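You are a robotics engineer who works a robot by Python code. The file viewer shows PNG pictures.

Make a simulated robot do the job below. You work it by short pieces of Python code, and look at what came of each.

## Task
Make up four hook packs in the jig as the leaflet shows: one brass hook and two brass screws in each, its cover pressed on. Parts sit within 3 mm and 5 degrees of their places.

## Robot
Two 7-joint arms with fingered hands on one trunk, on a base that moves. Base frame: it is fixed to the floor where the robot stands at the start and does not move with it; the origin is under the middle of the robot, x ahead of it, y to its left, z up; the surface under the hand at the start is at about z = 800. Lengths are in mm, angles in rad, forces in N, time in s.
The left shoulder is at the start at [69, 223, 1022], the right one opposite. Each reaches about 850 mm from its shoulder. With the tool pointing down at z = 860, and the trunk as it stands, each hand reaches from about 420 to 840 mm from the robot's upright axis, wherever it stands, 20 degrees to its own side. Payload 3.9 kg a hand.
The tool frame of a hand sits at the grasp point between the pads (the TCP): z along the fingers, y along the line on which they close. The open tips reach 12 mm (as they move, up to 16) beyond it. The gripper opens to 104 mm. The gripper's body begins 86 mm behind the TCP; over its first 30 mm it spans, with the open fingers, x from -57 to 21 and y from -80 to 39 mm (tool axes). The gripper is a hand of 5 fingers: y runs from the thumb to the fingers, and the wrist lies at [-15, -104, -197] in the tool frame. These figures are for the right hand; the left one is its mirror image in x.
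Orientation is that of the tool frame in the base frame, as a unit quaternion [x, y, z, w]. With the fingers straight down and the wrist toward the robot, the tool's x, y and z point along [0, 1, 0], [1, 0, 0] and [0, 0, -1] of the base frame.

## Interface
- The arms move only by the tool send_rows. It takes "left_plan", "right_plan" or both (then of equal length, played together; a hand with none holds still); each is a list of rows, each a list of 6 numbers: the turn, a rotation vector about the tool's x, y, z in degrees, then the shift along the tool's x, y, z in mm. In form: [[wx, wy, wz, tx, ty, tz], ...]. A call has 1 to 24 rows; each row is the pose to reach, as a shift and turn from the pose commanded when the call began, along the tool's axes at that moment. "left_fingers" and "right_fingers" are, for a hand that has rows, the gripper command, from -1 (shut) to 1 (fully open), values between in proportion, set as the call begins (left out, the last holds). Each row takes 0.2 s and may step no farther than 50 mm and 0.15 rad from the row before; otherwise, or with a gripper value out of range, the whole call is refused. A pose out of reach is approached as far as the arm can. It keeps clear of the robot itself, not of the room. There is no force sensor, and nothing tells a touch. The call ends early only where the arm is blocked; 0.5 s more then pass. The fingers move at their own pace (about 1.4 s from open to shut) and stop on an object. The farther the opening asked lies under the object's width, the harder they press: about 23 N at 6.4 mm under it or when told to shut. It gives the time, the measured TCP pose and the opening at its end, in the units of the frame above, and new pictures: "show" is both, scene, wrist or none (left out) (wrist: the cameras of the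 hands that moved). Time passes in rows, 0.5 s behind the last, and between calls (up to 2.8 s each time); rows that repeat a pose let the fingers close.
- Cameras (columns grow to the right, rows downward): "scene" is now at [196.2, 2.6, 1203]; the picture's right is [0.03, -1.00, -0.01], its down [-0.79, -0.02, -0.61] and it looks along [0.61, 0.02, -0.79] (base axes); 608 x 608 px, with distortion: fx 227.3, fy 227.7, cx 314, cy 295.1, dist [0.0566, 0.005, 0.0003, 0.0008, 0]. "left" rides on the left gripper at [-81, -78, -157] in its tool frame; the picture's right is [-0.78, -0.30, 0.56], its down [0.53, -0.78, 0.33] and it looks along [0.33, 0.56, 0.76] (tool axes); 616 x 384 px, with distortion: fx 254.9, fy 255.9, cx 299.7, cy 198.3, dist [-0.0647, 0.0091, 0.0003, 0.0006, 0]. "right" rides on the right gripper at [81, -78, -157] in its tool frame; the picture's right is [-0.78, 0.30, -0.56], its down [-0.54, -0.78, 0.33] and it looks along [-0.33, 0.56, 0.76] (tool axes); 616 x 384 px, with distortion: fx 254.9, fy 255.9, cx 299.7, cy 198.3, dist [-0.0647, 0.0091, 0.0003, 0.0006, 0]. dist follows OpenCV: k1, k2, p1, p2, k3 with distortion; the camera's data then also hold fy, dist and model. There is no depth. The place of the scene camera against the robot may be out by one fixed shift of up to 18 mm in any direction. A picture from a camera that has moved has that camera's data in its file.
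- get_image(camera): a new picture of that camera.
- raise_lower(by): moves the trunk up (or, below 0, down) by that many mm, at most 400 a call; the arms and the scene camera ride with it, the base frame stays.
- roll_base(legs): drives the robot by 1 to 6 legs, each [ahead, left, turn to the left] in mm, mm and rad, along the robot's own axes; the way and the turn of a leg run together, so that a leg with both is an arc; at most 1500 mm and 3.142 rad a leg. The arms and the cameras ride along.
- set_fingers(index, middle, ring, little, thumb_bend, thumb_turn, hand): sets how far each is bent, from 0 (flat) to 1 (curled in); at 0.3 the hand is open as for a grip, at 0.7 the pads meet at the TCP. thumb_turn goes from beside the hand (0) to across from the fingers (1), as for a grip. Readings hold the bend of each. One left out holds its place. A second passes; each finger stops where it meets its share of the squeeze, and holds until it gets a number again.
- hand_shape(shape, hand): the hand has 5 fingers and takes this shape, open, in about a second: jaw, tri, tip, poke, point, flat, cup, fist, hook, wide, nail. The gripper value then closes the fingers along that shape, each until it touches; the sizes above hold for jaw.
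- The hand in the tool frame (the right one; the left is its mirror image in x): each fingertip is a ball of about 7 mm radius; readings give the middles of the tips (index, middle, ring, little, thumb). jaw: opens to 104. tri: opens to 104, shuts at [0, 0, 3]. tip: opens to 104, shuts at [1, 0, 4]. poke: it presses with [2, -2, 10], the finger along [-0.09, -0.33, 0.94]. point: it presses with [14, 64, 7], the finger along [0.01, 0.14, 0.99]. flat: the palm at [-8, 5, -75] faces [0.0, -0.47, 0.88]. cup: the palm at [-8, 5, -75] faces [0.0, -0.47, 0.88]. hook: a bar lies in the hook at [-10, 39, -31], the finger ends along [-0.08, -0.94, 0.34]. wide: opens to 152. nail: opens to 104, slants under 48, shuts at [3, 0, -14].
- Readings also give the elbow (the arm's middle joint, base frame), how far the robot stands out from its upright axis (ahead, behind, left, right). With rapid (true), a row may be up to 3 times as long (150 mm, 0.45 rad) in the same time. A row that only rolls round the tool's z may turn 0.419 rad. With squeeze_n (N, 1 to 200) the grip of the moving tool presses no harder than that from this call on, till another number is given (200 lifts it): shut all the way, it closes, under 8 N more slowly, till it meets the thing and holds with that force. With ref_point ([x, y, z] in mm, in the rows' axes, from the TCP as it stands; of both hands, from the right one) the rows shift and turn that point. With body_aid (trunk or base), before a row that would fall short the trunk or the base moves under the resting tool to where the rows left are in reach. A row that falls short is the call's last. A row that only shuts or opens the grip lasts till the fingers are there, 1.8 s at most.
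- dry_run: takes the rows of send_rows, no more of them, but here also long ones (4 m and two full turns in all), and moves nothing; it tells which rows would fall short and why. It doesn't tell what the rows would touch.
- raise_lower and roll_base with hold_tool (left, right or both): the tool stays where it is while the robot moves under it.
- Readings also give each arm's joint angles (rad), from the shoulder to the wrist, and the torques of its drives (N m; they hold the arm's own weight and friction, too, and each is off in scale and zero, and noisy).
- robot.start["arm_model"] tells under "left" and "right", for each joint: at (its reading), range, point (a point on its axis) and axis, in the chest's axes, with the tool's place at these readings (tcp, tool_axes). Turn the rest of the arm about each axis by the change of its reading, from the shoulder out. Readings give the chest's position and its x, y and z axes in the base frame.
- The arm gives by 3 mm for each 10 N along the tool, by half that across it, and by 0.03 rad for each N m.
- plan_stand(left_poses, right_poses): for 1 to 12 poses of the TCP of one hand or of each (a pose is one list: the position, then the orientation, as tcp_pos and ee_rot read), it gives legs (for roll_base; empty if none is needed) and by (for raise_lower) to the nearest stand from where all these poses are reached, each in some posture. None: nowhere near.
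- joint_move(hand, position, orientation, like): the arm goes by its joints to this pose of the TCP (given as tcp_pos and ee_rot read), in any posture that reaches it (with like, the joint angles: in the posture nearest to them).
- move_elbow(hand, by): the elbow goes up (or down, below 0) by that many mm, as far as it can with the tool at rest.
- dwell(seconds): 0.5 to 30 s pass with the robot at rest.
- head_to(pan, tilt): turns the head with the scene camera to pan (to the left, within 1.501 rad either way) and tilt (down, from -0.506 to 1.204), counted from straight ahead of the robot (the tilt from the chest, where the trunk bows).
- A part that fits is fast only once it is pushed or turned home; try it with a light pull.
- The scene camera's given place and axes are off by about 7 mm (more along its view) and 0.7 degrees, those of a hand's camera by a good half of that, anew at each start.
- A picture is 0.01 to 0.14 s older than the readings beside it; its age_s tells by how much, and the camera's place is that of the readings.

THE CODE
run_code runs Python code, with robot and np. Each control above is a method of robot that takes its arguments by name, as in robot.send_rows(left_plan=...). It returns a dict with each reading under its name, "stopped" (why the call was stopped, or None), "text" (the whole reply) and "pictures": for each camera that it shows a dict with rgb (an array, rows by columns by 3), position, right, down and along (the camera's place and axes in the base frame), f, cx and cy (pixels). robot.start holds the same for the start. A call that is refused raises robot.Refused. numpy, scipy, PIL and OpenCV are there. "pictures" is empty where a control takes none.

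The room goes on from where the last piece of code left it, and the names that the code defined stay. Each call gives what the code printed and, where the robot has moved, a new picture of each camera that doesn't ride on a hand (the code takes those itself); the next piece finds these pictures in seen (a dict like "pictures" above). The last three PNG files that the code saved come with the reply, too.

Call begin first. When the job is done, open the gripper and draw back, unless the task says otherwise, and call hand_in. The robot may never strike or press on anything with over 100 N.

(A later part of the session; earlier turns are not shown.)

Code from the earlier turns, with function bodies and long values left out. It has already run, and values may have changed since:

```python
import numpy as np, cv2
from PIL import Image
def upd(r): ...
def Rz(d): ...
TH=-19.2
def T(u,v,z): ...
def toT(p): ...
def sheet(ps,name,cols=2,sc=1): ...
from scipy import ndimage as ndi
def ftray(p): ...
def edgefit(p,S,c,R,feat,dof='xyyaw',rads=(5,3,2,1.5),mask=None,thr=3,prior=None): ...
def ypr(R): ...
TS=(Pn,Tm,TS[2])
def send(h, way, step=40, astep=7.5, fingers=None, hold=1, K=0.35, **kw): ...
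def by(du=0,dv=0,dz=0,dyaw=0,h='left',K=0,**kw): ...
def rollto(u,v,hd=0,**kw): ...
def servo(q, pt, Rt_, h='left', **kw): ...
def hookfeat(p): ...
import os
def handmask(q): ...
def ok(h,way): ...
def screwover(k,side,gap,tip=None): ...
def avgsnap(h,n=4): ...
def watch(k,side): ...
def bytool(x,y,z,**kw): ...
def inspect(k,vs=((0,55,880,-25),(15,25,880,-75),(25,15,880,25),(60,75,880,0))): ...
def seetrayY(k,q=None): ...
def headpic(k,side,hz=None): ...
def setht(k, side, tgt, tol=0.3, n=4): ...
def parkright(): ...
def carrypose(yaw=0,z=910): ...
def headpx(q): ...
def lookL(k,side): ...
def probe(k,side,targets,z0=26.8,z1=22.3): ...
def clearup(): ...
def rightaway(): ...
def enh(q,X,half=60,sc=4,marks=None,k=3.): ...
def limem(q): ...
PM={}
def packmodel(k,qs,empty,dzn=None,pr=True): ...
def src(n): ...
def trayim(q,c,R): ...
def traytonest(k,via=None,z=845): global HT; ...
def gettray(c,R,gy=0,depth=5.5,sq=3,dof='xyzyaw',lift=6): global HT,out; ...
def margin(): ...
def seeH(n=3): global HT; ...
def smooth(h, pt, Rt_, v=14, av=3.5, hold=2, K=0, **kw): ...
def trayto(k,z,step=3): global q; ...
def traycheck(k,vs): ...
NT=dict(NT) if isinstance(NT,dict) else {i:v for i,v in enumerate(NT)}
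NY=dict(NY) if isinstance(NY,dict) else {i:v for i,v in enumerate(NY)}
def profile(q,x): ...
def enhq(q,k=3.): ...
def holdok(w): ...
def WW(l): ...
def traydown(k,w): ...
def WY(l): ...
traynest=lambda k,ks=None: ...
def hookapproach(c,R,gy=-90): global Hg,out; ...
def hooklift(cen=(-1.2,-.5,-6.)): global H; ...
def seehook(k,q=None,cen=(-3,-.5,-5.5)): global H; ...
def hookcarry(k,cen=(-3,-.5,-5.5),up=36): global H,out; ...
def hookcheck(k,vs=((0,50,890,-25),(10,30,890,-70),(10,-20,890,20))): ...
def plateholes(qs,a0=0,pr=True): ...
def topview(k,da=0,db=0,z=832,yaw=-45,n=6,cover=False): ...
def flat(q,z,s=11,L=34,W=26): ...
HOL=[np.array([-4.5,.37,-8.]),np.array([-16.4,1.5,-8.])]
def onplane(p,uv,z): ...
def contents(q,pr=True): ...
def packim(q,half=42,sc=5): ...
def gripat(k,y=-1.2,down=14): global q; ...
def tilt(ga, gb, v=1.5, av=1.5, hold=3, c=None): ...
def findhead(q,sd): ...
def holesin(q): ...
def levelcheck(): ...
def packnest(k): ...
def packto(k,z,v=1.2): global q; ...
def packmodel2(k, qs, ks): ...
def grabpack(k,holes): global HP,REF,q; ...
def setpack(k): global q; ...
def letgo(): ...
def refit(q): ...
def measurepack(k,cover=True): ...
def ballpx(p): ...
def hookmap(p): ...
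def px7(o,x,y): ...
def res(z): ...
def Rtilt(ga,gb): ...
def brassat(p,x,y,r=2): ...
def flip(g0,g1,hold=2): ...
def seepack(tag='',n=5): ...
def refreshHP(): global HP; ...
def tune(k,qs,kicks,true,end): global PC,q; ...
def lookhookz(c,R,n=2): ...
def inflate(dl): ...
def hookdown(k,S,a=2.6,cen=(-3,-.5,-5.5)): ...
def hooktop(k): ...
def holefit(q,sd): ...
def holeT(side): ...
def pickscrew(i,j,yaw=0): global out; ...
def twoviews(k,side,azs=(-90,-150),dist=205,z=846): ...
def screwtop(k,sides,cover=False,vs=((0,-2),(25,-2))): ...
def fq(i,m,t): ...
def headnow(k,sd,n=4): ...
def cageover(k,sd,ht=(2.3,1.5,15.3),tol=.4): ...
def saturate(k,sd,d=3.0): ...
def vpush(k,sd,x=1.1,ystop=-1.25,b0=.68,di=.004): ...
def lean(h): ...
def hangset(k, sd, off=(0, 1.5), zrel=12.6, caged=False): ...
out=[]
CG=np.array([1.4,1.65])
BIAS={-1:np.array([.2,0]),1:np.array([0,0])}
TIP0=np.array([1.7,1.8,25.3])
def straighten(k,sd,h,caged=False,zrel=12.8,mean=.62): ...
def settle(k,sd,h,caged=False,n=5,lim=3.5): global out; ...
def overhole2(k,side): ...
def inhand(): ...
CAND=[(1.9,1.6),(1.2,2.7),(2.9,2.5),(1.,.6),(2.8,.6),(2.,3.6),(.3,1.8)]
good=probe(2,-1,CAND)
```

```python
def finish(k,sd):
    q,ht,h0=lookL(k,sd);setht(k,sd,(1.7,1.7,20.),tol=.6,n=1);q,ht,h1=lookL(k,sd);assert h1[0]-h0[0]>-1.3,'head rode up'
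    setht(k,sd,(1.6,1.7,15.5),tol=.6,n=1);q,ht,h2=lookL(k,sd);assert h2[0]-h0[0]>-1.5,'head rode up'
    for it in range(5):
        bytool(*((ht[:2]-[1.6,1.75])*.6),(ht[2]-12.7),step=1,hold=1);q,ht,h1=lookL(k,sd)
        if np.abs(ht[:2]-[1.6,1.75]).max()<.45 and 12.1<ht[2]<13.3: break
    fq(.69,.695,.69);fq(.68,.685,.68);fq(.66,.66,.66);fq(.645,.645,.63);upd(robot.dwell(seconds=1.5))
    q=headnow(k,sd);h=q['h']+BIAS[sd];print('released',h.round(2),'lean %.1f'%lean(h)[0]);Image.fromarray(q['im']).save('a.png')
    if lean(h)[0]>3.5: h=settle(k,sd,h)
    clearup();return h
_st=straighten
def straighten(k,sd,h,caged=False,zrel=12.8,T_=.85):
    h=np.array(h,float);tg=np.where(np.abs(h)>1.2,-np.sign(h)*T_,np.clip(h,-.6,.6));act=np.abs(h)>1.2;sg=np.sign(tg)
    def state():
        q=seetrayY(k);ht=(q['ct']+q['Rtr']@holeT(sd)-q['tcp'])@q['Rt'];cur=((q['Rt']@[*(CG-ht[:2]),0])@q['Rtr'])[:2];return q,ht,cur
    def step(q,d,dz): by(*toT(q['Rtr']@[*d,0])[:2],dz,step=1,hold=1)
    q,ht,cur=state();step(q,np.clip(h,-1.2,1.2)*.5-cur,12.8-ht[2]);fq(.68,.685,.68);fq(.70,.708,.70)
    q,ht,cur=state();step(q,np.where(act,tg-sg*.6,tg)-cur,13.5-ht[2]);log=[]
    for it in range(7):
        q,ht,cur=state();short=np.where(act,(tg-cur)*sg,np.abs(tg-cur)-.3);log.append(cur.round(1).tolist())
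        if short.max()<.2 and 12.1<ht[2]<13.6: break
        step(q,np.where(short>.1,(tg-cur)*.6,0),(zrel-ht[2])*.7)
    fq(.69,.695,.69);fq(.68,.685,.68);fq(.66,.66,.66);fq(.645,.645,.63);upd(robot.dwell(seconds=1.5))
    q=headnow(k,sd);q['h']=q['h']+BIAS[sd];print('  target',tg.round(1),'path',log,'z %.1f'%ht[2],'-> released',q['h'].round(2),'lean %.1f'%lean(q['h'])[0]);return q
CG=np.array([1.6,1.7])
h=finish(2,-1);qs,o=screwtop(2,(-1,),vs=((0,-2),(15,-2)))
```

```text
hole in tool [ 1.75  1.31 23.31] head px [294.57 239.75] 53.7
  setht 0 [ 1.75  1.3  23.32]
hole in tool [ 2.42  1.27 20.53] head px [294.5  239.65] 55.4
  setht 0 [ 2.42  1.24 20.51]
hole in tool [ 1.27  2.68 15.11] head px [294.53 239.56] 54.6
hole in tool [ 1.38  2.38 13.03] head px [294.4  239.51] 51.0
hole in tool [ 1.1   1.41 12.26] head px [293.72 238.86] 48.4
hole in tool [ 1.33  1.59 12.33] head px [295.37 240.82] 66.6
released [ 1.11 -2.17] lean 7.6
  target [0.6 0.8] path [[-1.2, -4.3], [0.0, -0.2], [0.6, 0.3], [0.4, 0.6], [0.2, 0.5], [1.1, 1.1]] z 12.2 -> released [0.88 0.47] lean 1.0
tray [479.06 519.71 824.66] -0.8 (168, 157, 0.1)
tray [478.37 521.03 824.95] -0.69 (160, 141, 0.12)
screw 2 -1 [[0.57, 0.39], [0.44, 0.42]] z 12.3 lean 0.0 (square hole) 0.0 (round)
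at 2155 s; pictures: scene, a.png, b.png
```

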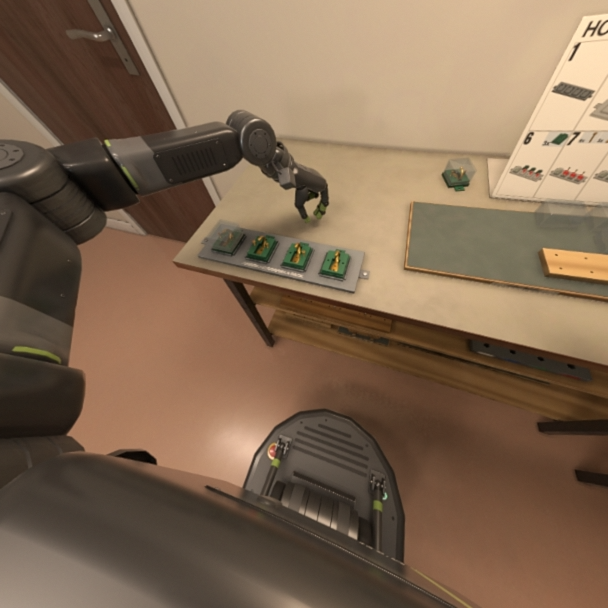

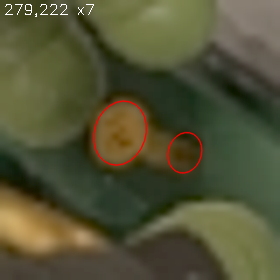

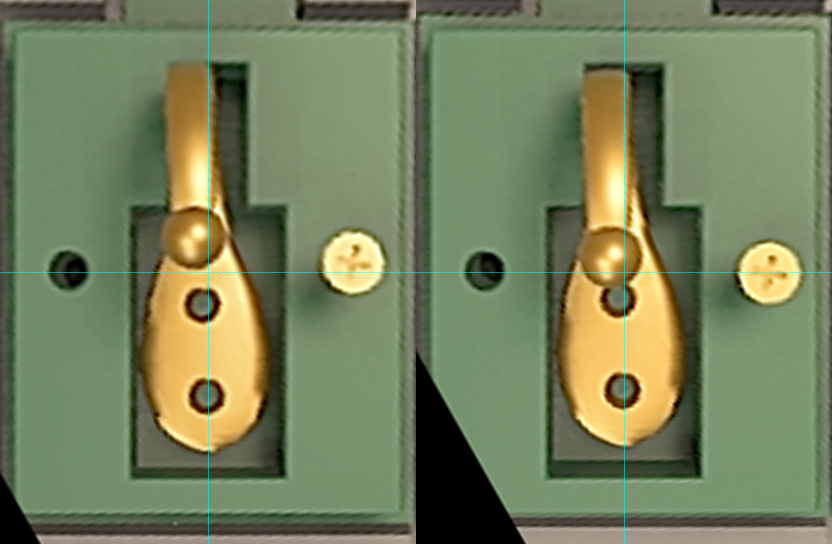

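```python
def hookfrom(qs):
    for q in qs:
        best=None
        for a0 in (-2,-.5,1,2.5):
            HOL[:]=[np.array([-4.8+a0,0,-8.]),np.array([-16.6+a0,0,-8.])];P_,y=holesin(q);e=abs(np.linalg.norm(P_[0]-P_[1])-11.8)
            if best is None or e<best[0]: best=(e,P_,y)
        e,P_,y=best;print('hook holes',P_[0][:2].round(2),P_[1][:2].round(2),'yaw %.1f'%y,'off a %.2f'%(P_[1][0]+17.1))
hookfrom(qs)
LAST={}
def seetrayY(k,q=None):
    q=q or avgsnap('left',2);q['hm']=handmask(q);m=ndi.binary_dilation((hookfeat(q)>.5)|q['hm'],iterations=1);c0=T(*NT[k],826);R0=Rz(TH+NY[k]);best=None
    for rads in ((3,2,1.5),(5,3,2,1.5)):
        ct,Rtr,st=edgefit(q,TS,c0,R0,ftray(q),mask=m,rads=rads,dof='xy',thr=2)
        ct,Rtr,st=edgefit(q,TS,ct,Rtr,ftray(q),mask=m,rads=(2,1.5),dof='xyzyaw',thr=2)
        sc=st[1]-(100 if (np.abs(ct-c0).max()>3.8 or abs(ypr(Rtr)[0]-NY[k])>2.5) else 0)
        if best is None or sc>best[0]: best=(sc,ct,Rtr,st)
    q['ct'],q['Rtr'],q['st']=best[1:];q['bad']=best[0]<15
    if q['bad']: print('  (doubtful tray fit)',toT(q['ct']),q['st'])
    return q
NT[2]=tuple(np.mean([toT(q['ct'])[:2] for q in qs],0)-[0,.3]);NY[2]=float(np.mean([ypr(q['Rtr'])[0] for q in qs]))
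fq(.65,.65,.65);pickscrew(0,3);inhand();os.replace('a.png','b.png')
overhole2(2,1);good=probe(2,1,CAND);print(good)
Image.fromarray(headpic(2,1,'hang')).save('a.png')
```

```text
hook holes [-4.13  0.85] [-15.99   0.28] yaw 2.8 off a 1.11
hook holes [-3.95  0.82] [-15.9   0.3] yaw 2.5 off a 1.20
base [  4.39 -96.84  -0.62]
tips [[-6.0, 14.2, 4.4], [11.1, 14.3, 3.9], [-2.7, -14.9, 3.9]] [0.65, 0.65, 0.95, 0.96, 0.64, 1.0] 14.0
block [587.04 -81.27 824.28] [ 1.11 -0.    0.  ] (40, 40, 0.04)
  hole in tool [-1.05 -0.91 33.92]
block [585.29 -81.78 822.93] [ 1.26 -0.    0.  ] (36, 36, 0.05)
  hole in tool [ 2.24  1.72 22.78]
block [585.   -81.74 824.93] [ 1.26 -0.    0.  ] (38, 38, 0.03)
  hole in tool [ 1.69  0.66 14.67]
block [584.87 -80.   823.66] [ 1.13 -0.    0.  ] (37, 37, 0.04)
  hole in tool [ 1.62  1.57 12.52]
tips [[-6.1, 10.5, 4.0], [11.0, 8.4, 3.7], [-1.7, -11.1, 3.3]] [0.68, 0.69, 0.95, 0.96, 0.67, 1.0] 6.1
tips [[-5.8, 7.3, 3.9], [10.6, 7.3, 4.0], [-1.3, -7.9, 2.4]] [0.69, 0.7, 0.95, 0.96, 0.7, 1.0] 1.4
block [584.87 -79.95 823.7 ] [ 1.12 -0.    0.  ] (40, 40, 0.05)
  hole in tool [ 1.68  1.63 12.53]
block [585.41 -80.25 824.32] [ 1.15 -0.    0.  ] (39, 39, 0.04)
  hole in tool [ 2.02  1.3  19.46]
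block [585.79 -81.18 824.42] [ 1.19 -0.    0.  ] (62, 62, 0.04)
  hole in tool [ 1.38  1.87 41.18]
head px (array([294.97, 239.24]), np.float32(79.00281))
base [-21.26 329.86   0.29]
hole in tool [ 2.13  1.41 27.47] head px [295.88 240.13] 47.8
  setht 2 [ 2.05  1.51 26.67]
hole in tool [ 2.    1.5  26.58] head px [295.85 240.13] 47.3
hole in tool [ 1.36  2.33 22.75] head px [295.95 240.06] 47.8
  try (1.9, 1.6) head moved [ 0.1  -0.06]
True
hole in tool [ 1.59  2.44 23.29] head ab [-0.55 -0.9 ] off 1.06 head in tool [1.12 1.44 0.5 ]
at 2190 s; pictures: scene, b.png, a.png
```

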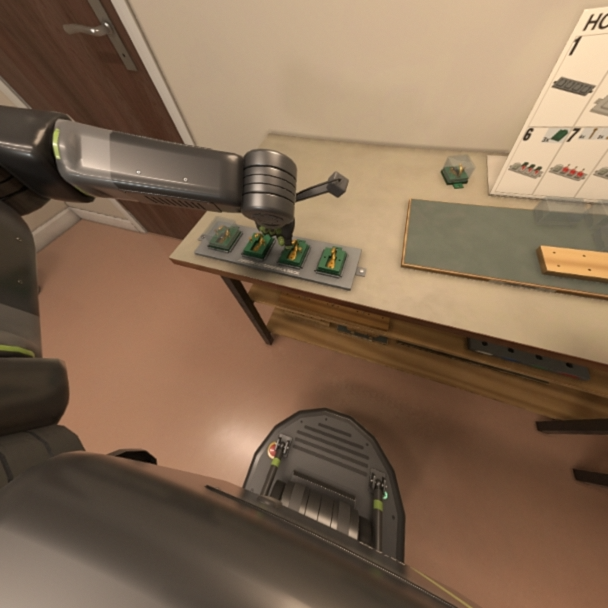

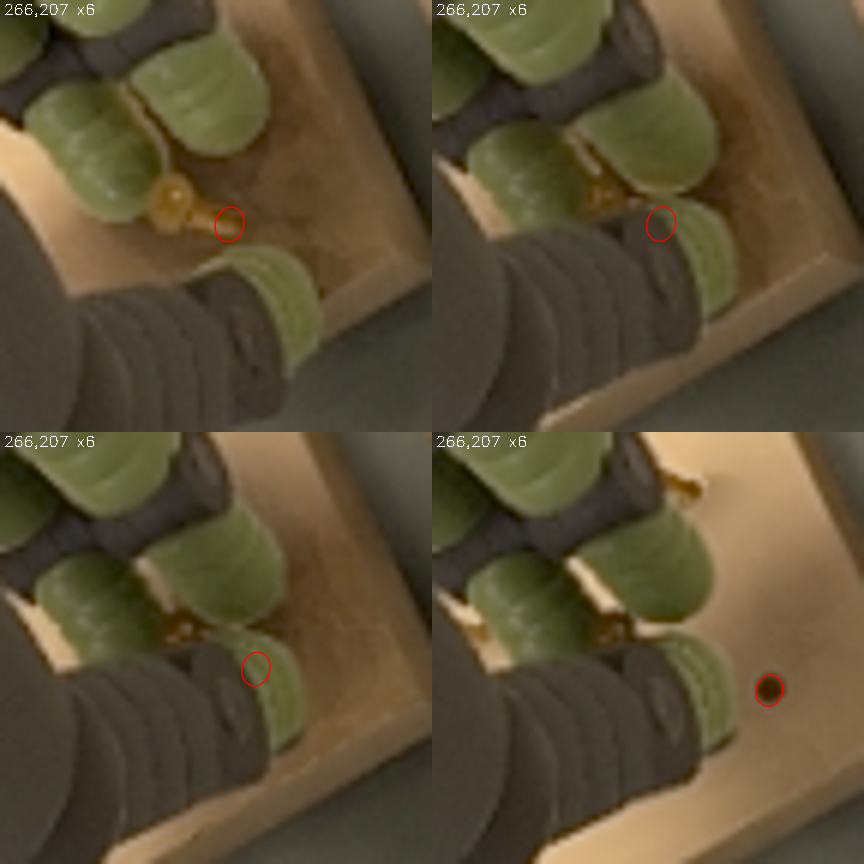

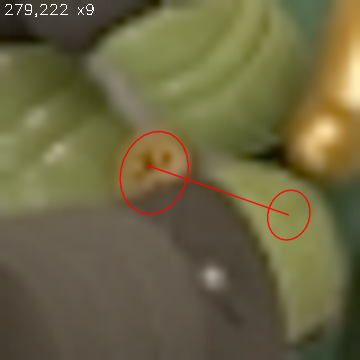

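```python
h=finish(2,1); qs,o=screwtop(2,(1,-1),vs=((0,-2),(15,-2))); hookfrom(qs)
```

```text
hole in tool [ 1.37  2.33 22.74] head px [295.86 239.97] 45.9
  setht 0 [ 1.44  2.37 22.91]
hole in tool [ 1.59  1.78 20.86] head px [295.75 240.12] 48.7
  setht 0 [ 1.59  1.77 20.86]
hole in tool [ 1.5   1.68 14.88] head px [295.95 240.07] 50.5
hole in tool [ 1.32  1.5  12.94] head px [295.91 240.02] 51.3
released [0.13 0.6 ] lean 0.0
tray [478.28 519.85 825.84] -0.74 (164, 160, 0.08)
tray [478.55 520.64 826.23] -0.78 (153, 149, 0.09)
screw 2 1 [[0.34, 0.43], [0.31, 0.42]] z 11.7 lean 0.0 (square hole) 0.0 (round)
screw 2 -1 [[0.53, 0.44], [0.49, 0.4]] z 12.1 lean 0.0 (square hole) 0.0 (round)
hook holes [-3.24  0.86] [-15.11   1.12] yaw -1.2 off a 1.99
hook holes [-3.13  0.92] [-15.09   1.15] yaw -1.1 off a 2.01
at 2205 s; pictures: scene, a.png, b.png
```

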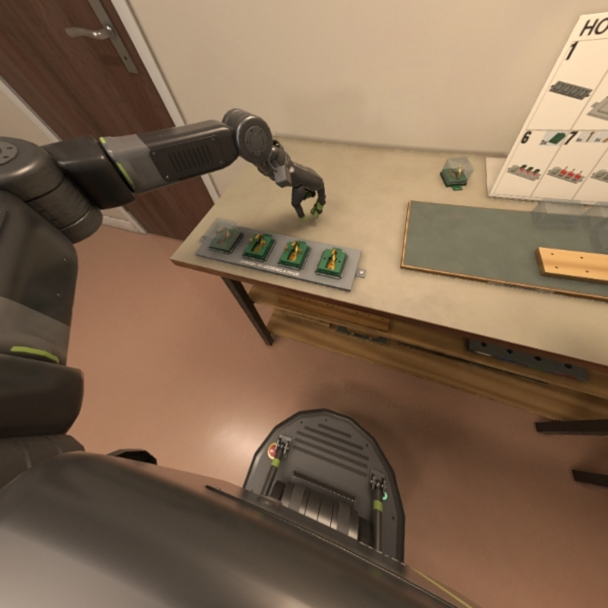

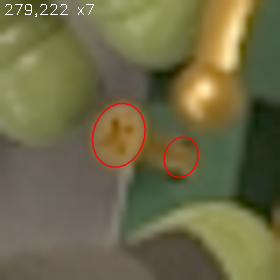

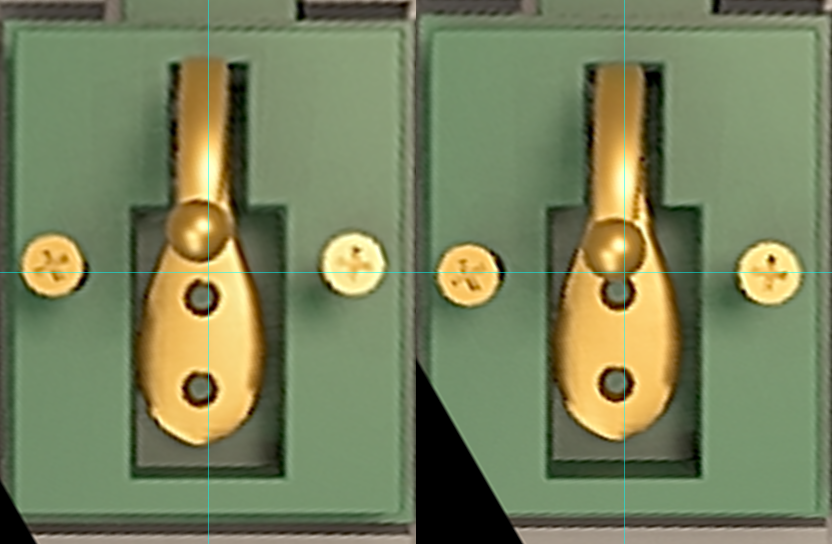

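```python
import linecache
cells={k:''.join(v[2]) for k,v in linecache.cache.items() if k.startswith('code') and len(v)>2}
ks=sorted(cells,key=lambda s:int(s[4:]) if s[4:].isdigit() else 0)
fq(.65,.65,.65);pickscrew(1,2,yaw=-90);inhand()
```

```text
base [  8.32 -94.73  -0.28]
tips [[-6.4, 14.4, 4.2], [10.2, 13.2, 4.7], [-2.4, -14.9, 3.3]] [0.65, 0.65, 0.95, 0.96, 0.65, 1.0] 14.0
block [585.32 -80.27 823.98] [ 1.22 -0.    0.  ] (108, 108, 0.05)
  hole in tool [ 0.75  0.79 35.17]
block [584.77 -79.31 823.95] [ 1.22 -0.    0.  ] (98, 98, 0.03)
  hole in tool [ 2.25  0.12 22.66]
block [584.86 -79.44 824.23] [ 1.09 -0.    0.  ] (96, 96, 0.04)
  hole in tool [ 1.82  1.27 14.74]
block [586.12 -77.66 823.28] [ 1.26 -0.    0.  ] (95, 95, 0.04)
  hole in tool [ 0.2   0.21 13.  ]
tips [[-6.7, 10.3, 4.1], [10.8, 8.9, 4.7], [-1.3, -10.6, 2.9]] [0.67, 0.69, 0.95, 0.96, 0.67, 1.0] 7.0
tips [[-5.3, 7.5, 4.2], [10.6, 6.9, 4.1], [-2.1, -8.9, 2.7]] [0.69, 0.7, 0.95, 0.96, 0.7, 1.0] 1.6
block [586.16 -77.75 823.23] [ 1.26 -0.    0.  ] (99, 99, 0.03)
  hole in tool [ 0.38  0.13 12.86]
block [584.73 -78.72 824.97] [ 1.2 -0.   0. ] (100, 100, 0.05)
  hole in tool [ 0.33  0.64 18.5 ]
block [583.92 -80.14 823.69] [ 1.2 -0.   0. ] (113, 113, 0.04)
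  hole in tool [ 0.75  1.8  40.78]
head px (array([296.7 , 240.95]), np.float32(46.656036))
at 2226 s; pictures: scene, a.png
```

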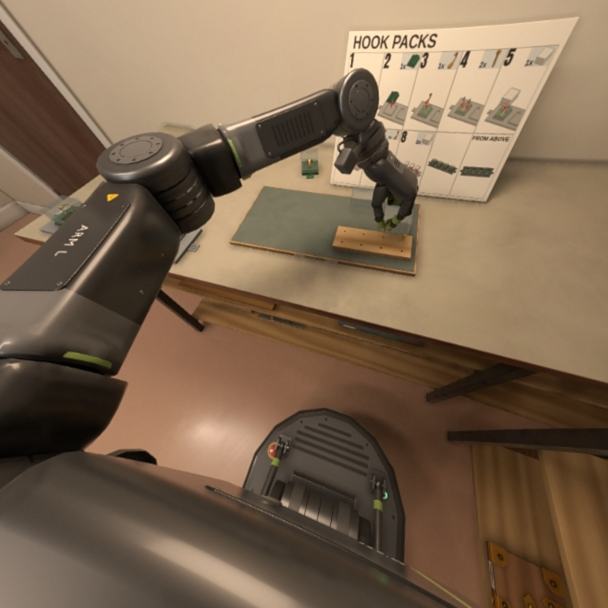

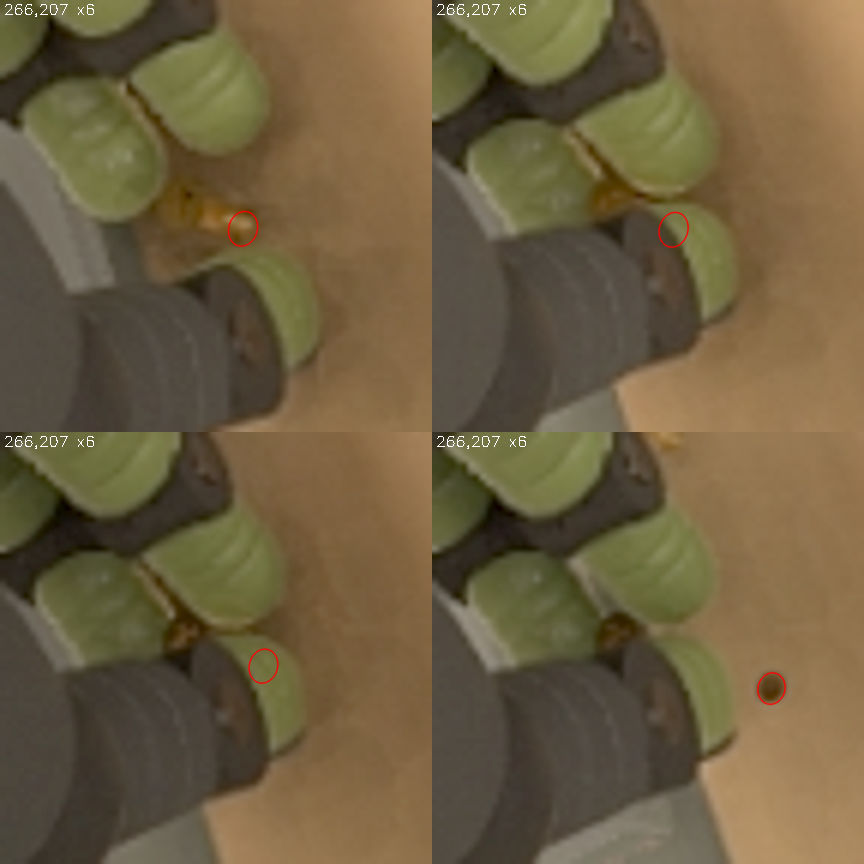

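```python
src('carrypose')
overhole2(3,-1);good=probe(3,-1,CAND);print(good)
Image.fromarray(headpic(3,-1,'hang')).save('a.png')
```

```text
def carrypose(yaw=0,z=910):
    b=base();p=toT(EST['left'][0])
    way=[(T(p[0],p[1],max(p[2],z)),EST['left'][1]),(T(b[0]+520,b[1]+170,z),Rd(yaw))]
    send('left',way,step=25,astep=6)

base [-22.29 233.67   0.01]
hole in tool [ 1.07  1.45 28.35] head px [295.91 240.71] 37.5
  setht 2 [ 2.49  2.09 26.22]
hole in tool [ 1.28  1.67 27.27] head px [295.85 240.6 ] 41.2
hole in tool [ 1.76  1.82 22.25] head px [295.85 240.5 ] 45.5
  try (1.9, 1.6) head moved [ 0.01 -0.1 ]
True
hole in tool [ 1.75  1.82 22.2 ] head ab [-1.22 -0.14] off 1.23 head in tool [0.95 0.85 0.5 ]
at 2242 s; pictures: scene, a.png
```

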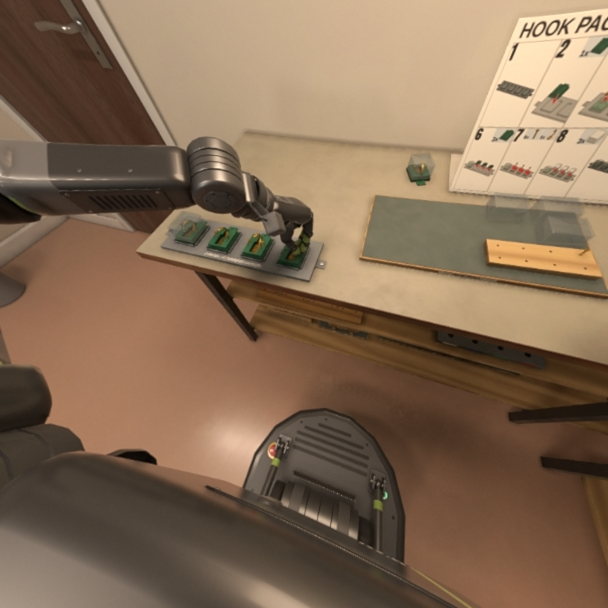

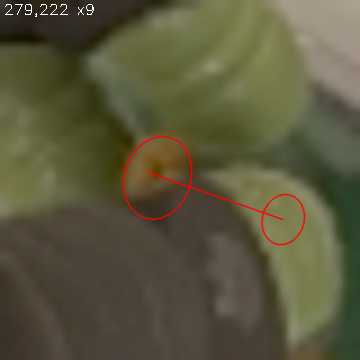

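```python
h=finish(3,-1); qs,o=screwtop(3,(-1,),vs=((0,-2),(15,-2))); hookfrom(qs)
```

```text
hole in tool [ 1.75  1.82 22.21] head px [295.86 240.65] 49.7
  setht 0 [ 1.79  1.84 22.33]
hole in tool [ 1.97  2.37 20.07] head px [295.83 240.38] 52.8
  setht 0 [ 1.96  2.36 20.06]
hole in tool [ 1.8   1.84 15.23] head px [295.81 240.22] 48.2
hole in tool [ 1.19  0.77 13.68] head px [295.8  240.08] 49.1
hole in tool [ 2.17  1.94 13.06] head px [294.78 240.49] 49.4
hole in tool [ 2.11  1.84 12.98] head px [295.07 240.36] 72.9
hole in tool [ 1.13  1.69 11.97] head px [295.57 241.74] 65.6
hole in tool [ 1.64  1.7  11.91] head px [294.32 239.06] 65.2
released [ 1.01 -0.14] lean 1.6
tray [478.18 424.95 825.1 ] -0.77 (178, 160, 0.1)
tray [478.68 426.85 823.98] -0.78 (167, 148, 0.09)
screw 3 -1 [[0.58, -0.27], [0.54, -0.25]] z 12.0 lean 0.0 (square hole) 0.0 (round)
hook holes [-6.12 -0.95] [-18.05  -1.19] yaw 1.2 off a -0.95
hook holes [-6.04 -0.99] [-17.92  -1.2 ] yaw 1.0 off a -0.82
at 2260 s; pictures: scene, a.png, b.png
```

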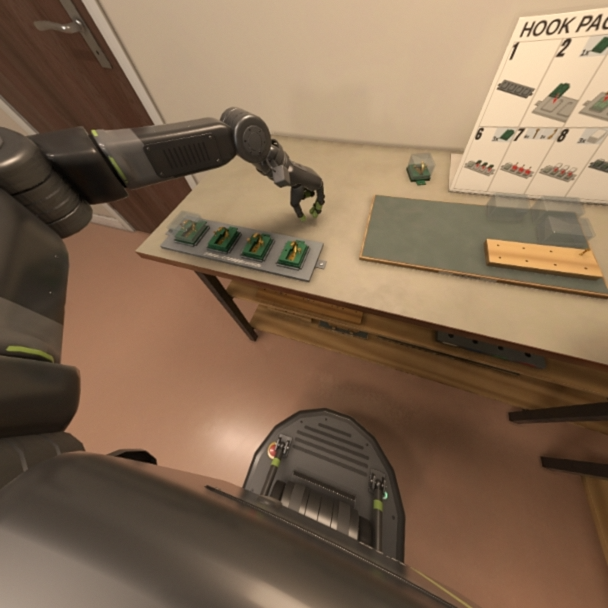

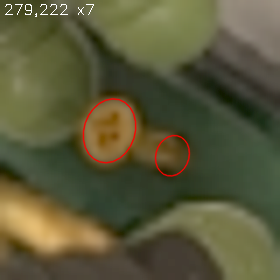

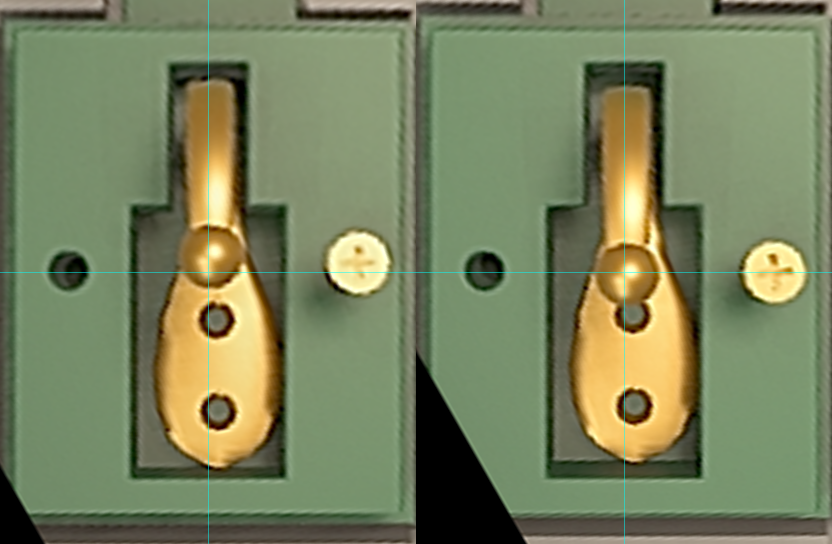

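```python
NT[3]=tuple(np.mean([toT(q['ct'])[:2] for q in qs],0)-[0,.5]);NY[3]=float(np.mean([ypr(q['Rtr'])[0] for q in qs]));print(NT[3],NY[3])
fq(.65,.65,.65);pickscrew(1,3,yaw=-90);inhand()
```

```text
(np.float64(478.42916291030605), np.float64(425.4021734618758)) -0.7737179518073853
base [   8.71 -100.74   -0.11]
tips [[-5.8, 12.6, 2.7], [11.0, 12.7, 3.4], [-1.8, -15.7, 3.1]] [0.65, 0.65, 0.95, 0.96, 0.64, 1.0] 14.0
block [584.84 -79.72 824.7 ] [ 1.21 -0.    0.  ] (89, 89, 0.03)
  hole in tool [ 2.94  0.65 35.06]
block [583.9  -80.94 823.73] [ 1.14 -0.    0.  ] (82, 82, 0.04)
  hole in tool [ 0.28  1.98 21.89]
block [585.42 -80.32 823.58] [ 1.28 -0.    0.  ] (75, 75, 0.03)
  hole in tool [ 2.32  0.49 15.13]
block [585.57 -81.12 824.33] [ 1.22 -0.    0.  ] (75, 75, 0.03)
  hole in tool [ 2.2   0.89 13.66]
tips [[-5.7, 10.5, 3.7], [11.3, 8.5, 3.9], [-2.7, -11.4, 3.0]] [0.68, 0.69, 0.95, 0.96, 0.67, 1.0] 6.6
tips [[-5.8, 6.7, 3.9], [11.0, 7.2, 4.0], [-2.0, -7.5, 2.5]] [0.7, 0.7, 0.95, 0.96, 0.71, 1.0] 0.0
block [585.52 -81.04 824.38] [ 1.21 -0.    0.  ] (79, 79, 0.03)
  hole in tool [ 2.3   0.64 13.62]
block [584.75 -80.47 825.45] [ 1.23 -0.    0.  ] (82, 82, 0.05)
  hole in tool [ 0.72  0.7  19.24]
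block [585.19 -79.46 824.37] [ 1.25 -0.    0.  ] (91, 91, 0.04)
  hole in tool [ 1.77  0.66 40.76]
head px (array([295.01, 240.38]), np.float32(46.332794))
at 2281 s; pictures: scene, a.png
```

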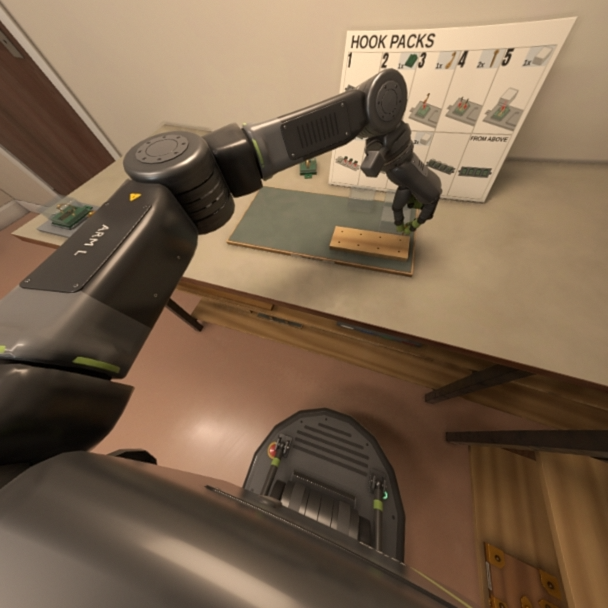

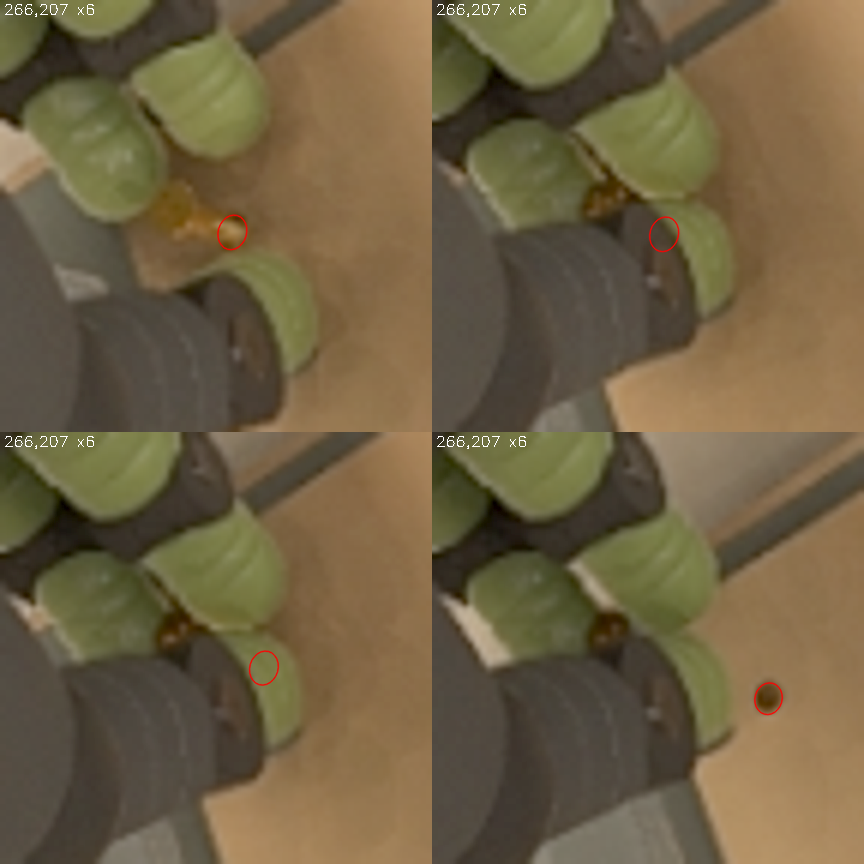

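```python
overhole2(3,1);good=probe(3,1,CAND);print(good)
Image.fromarray(headpic(3,1,'hang')).save('a.png')
```

```text
base [-21.9  235.6   -0.22]
hole in tool [ 1.8   0.86 29.51] head px [294.8  239.97] 37.6
  setht 2 [ 2.14  2.05 27.14]
hole in tool [ 2.09  1.27 25.73] head px [294.86 239.95] 37.3
hole in tool [ 1.99  0.89 22.62] head px [294.87 239.93] 37.4
  try (1.9, 1.6) head moved [ 0.01 -0.02]
True
hole in tool [ 1.98  0.88 22.6 ] head ab [0.56 0.47] off 0.73 head in tool [1.94 1.68 0.5 ]
at 2299 s; pictures: scene, a.png
```

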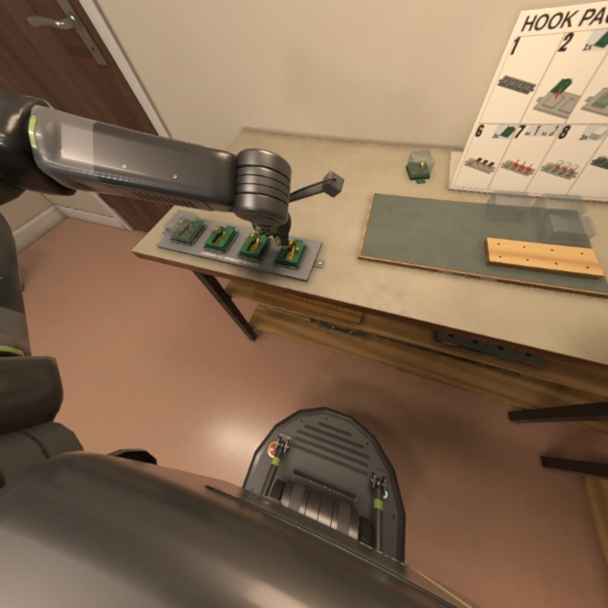

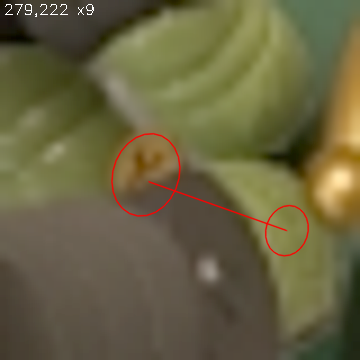

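```python
h=finish(3,1); qs,o=screwtop(3,(1,-1),vs=((0,-2),(15,-2))); hookfrom(qs)
```

```text
hole in tool [ 1.98  0.88 22.59] head px [294.91 239.92] 37.9
  setht 0 [ 1.98  0.88 22.59]
hole in tool [ 1.73  1.88 19.68] head px [294.91 239.9 ] 38.4
  setht 0 [ 1.74  1.89 19.71]
hole in tool [ 1.39  1.76 15.01] head px [294.98 239.82] 39.7
hole in tool [ 1.29  1.6  13.6 ] head px [294.99 239.84] 39.7
hole in tool [ 2.09  2.12 13.52] head px [294.96 239.79] 41.5
hole in tool [ 2.09  1.4  12.31] head px [295.06 239.86] 41.8
hole in tool [ 1.11  1.85 12.03] head px [294.7  239.88] 38.4
hole in tool [ 1.04  1.24 12.86] head px [294.84 239.84] 36.8
released [-1.49  1.7 ] lean 6.4
  target [ 0.8 -0.8] path [[0.3, -0.2], [1.3, -0.9]] z 12.9 -> released [ 0.65 -0.72] lean 0.2
tray [477.92 425.92 824.98] -0.78 (161, 152, 0.1)
tray [478.9  426.09 825.33] -0.91 (154, 140, 0.13)
screw 3 1 [[0.69, -1.04], [0.68, -1.08]] z 11.6 lean 1.9 (square hole) 2.6 (round)
screw 3 -1 [[0.39, -0.24], [0.35, -0.18]] z 11.9 lean 0.0 (square hole) 0.0 (round)
hook holes [-5.62 -1.08] [-17.55  -1.02] yaw -0.3 off a -0.45
hook holes [-5.58 -1.08] [-17.4  -1. ] yaw -0.4 off a -0.30
at 2327 s; pictures: scene, a.png, b.png
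```

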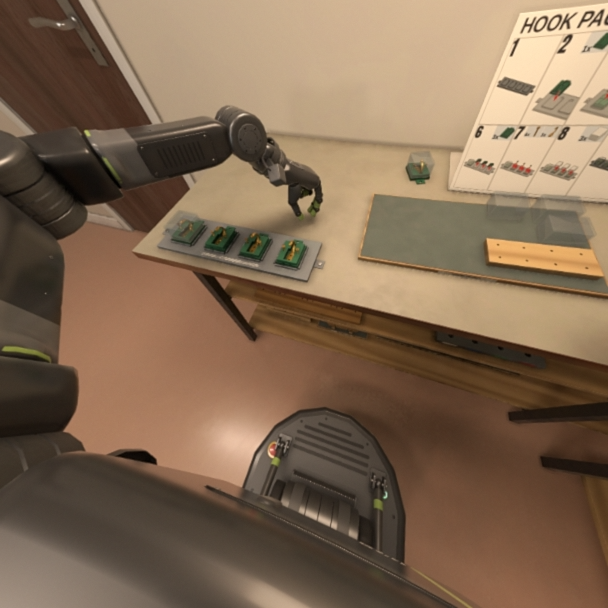

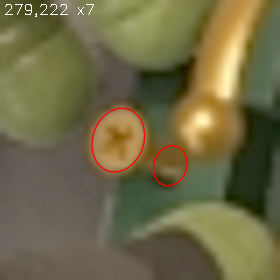

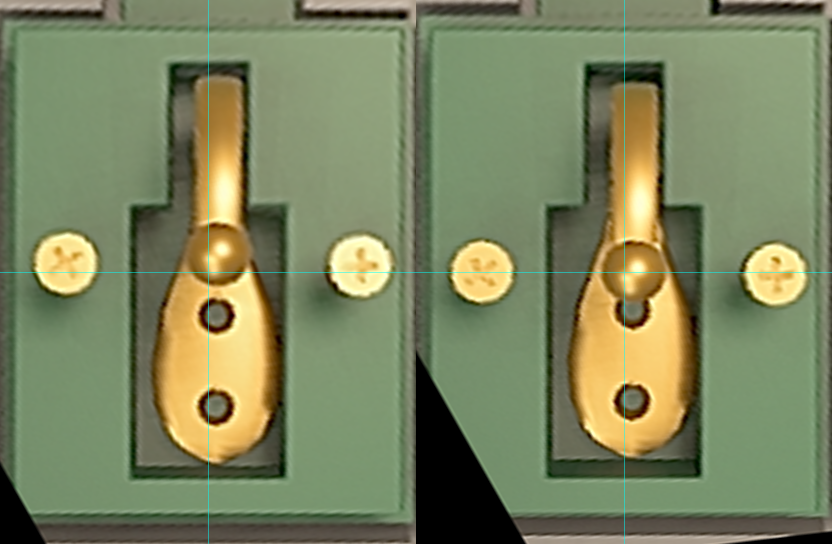

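```python
sel=[k for k in ks if ('graspK' in cells[k] or 'covertopack' in cells[k] or 'coverto(' in cells[k] or 'presscover' in cells[k] or 'seecover' in cells[k] or 'KC' in cells[k])]
print(sel,[len(cells[k]) for k in sel])
```

```text
['code86', 'code88', 'code92', 'code93', 'code94', 'code95', 'code96', 'code99', 'code118', 'code141', 'code149'] [1434, 1456, 388, 222, 1000, 666, 496, 326, 481, 2069, 1437]
at 2327 s; pictures: none, as the robot has not moved
```

```python
INS={}
def survey(k):
    qs=inspect(k);INS[k]=qs
    PM[k],r_=packmodel(k,qs,[2,3] if k==3 else [k,k+1])
    NT[k]=tuple(np.mean([toT(q['ct'])[:2] for q in qs],0));NY[k]=float(np.mean([ypr(q['Rtr'])[0] for q in qs]))
    print([q['ct'].round(1).tolist() for q in qs],[ypr(q['Rtr'])[0].round(2) for q in qs])
    return [enh(q,q['ct'],60,4,[(PM[k][0][i:i+1].repeat(2,0)+[[0,0,0],[.3,0,0]])@q['Rtr'].T+q['ct'] for i in range(len(PM[k][0]))],1.2) for q in qs]
clearup()
sheet(survey(3),'a.png',2)
```

```text
tray [477.81 425.69 825.18] -0.82
11 nest in tray frame [ -0.53   0.69 -11.     0.05] spread [0.07 0.11 0.   0.07]
[[592.1, 244.9, 826.8], [590.1, 245.1, 823.9], [591.9, 245.1, 826.7], [590.8, 244.4, 823.4]] [np.float64(-0.94), np.float64(-0.84), np.float64(-0.75), np.float64(-0.73)]
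at 2338 s; pictures: scene, a.png
```

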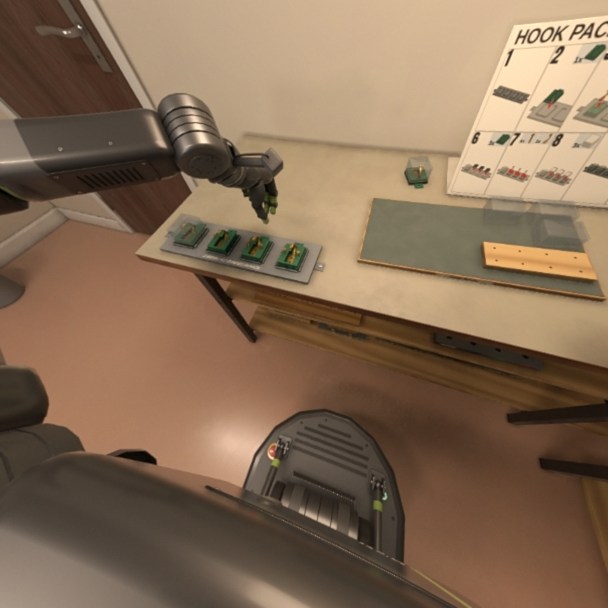

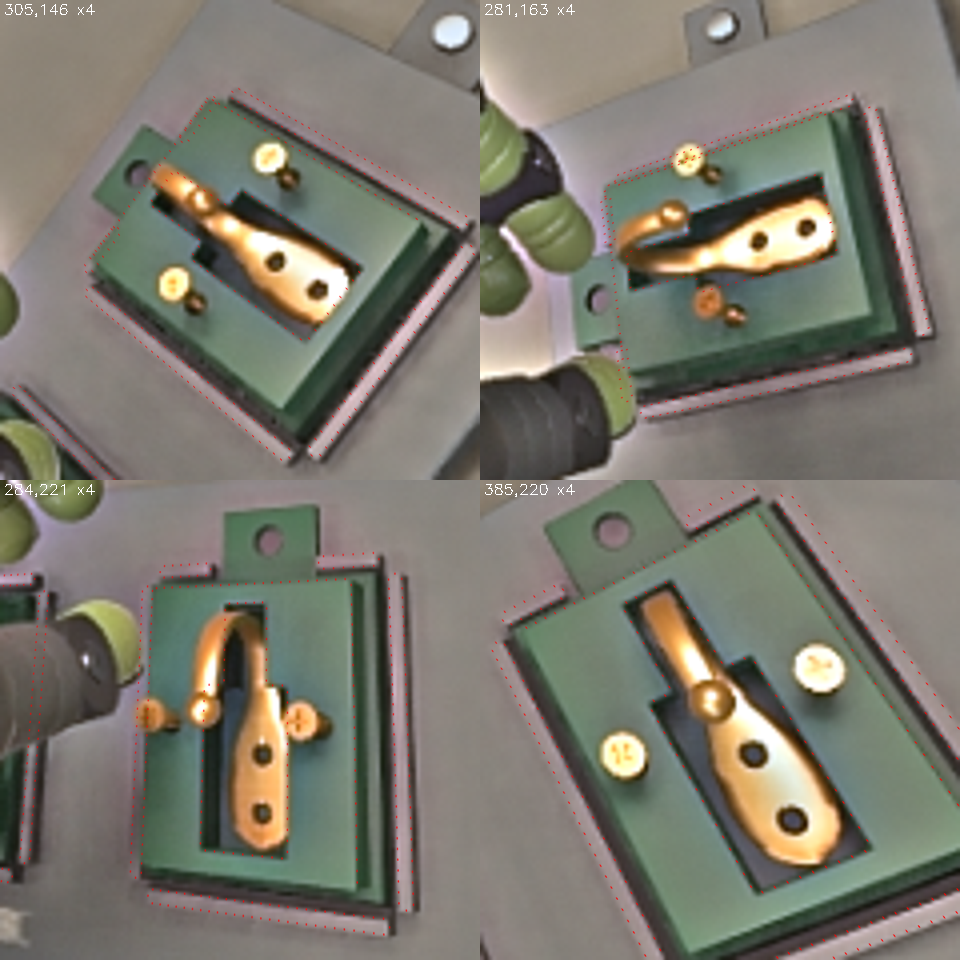

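```python
clearup();rollto(-20,NT[2][1]-188)
o_=survey(2);sheet(o_,'a.png',2)
qs,o=screwtop(2,(1,-1),vs=((0,-2),(15,-2))); hookfrom(qs)
```

```text
base [-16.97 333.04  -0.11]
tray [478.2  519.42 825.93] -0.76
11 nest in tray frame [  0.58   0.71 -11.     0.02] spread [0.06 0.1  0.   0.06]
[[621.8, 332.8, 827.0], [622.5, 334.2, 825.0], [622.7, 332.2, 826.4], [622.7, 333.9, 825.3]] [np.float64(-0.73), np.float64(-0.71), np.float64(-0.87), np.float64(-0.73)]
tray [478.54 520.14 824.89] -0.84 (165, 160, 0.09)
tray [477.64 518.5  824.73] -0.83 (153, 146, 0.09)
screw 2 1 [[0.37, 0.43], [0.26, 0.4]] z 12.5 lean 0.0 (square hole) 0.0 (round)
screw 2 -1 [[0.57, 0.42], [0.48, 0.4]] z 12.5 lean 0.0 (square hole) 0.0 (round)
hook holes [-3.25  0.86] [-15.15   1.12] yaw -1.3 off a 1.95
hook holes [-3.14  0.91] [-15.07   1.12] yaw -1.0 off a 2.03
at 2356 s; pictures: scene, a.png, b.png
```

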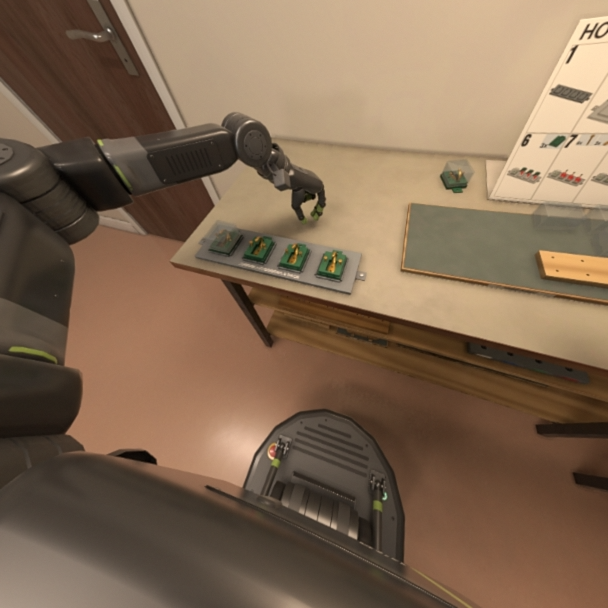

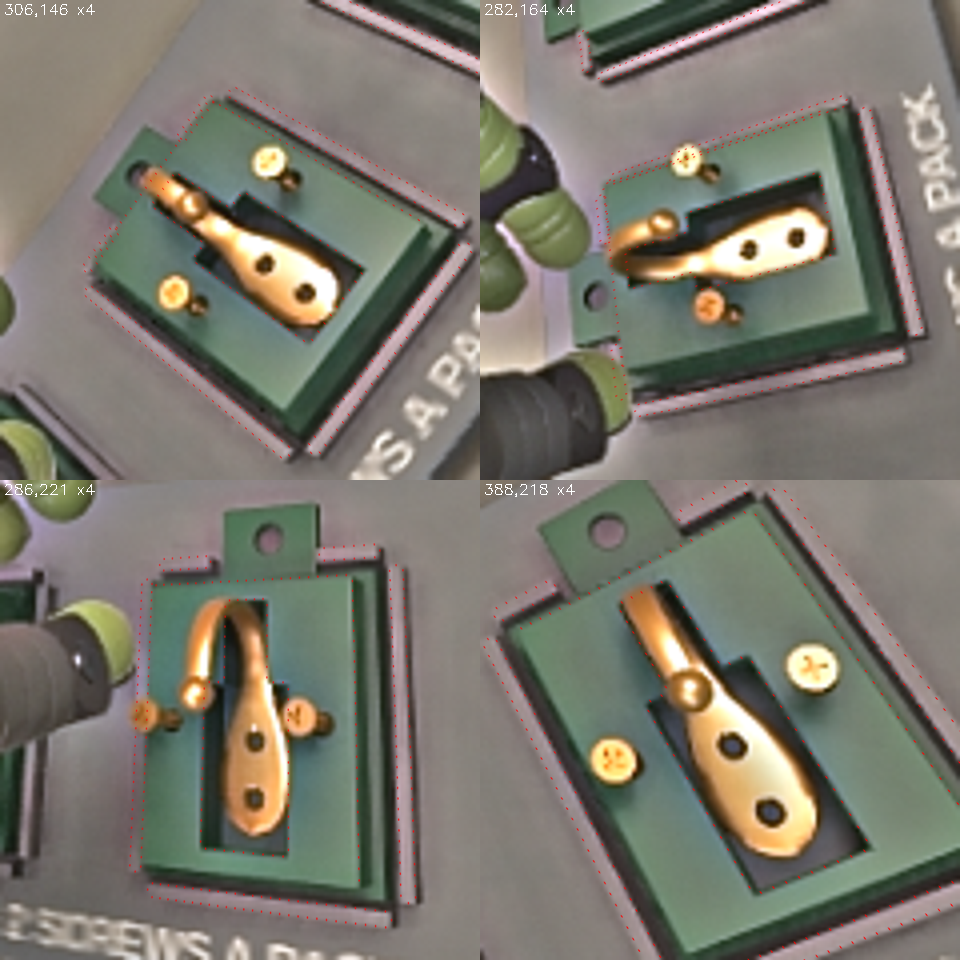

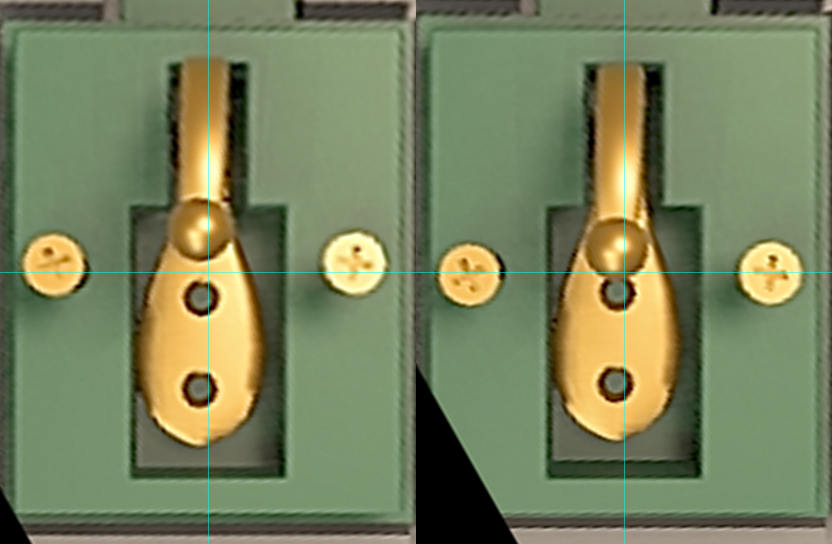

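```python
clearup();rollto(-20,NT[1][1]-188)
o_=survey(1);sheet(o_,'a.png',2)
qs,o=screwtop(1,(1,-1),vs=((0,-2),(15,-2))); hookfrom(qs)
```

```text
base [-21.31 423.34   0.58]
tray [480.58 613.74 826.11] -0.56
11 nest in tray frame [ -0.25   0.48 -11.    -0.15] spread [0.05 0.12 0.   0.04]
[[655.1, 420.8, 826.6], [655.3, 422.4, 825.4], [655.5, 421.5, 826.1], [656.8, 421.5, 826.4]] [np.float64(-0.66), np.float64(-0.43), np.float64(-0.61), np.float64(-0.53)]
tray [479.99 614.71 824.63] -0.43 (162, 159, 0.1)
tray [480.56 614.02 825.44] -0.61 (149, 141, 0.09)
screw 1 1 [[0.1, -1.34], [-0.01, -1.29]] z 12.1 lean 3.1 (square hole) 2.9 (round)
screw 1 -1 [[0.42, -0.26], [0.42, -0.2]] z 11.8 lean 0.0 (square hole) 0.0 (round)
hook holes [-6.5  -0.55] [-18.41  -0.07] yaw -2.3 off a -1.31
hook holes [-6.56 -0.54] [-18.29  -0.08] yaw -2.3 off a -1.19
at 2373 s; pictures: scene, a.png, b.png
```

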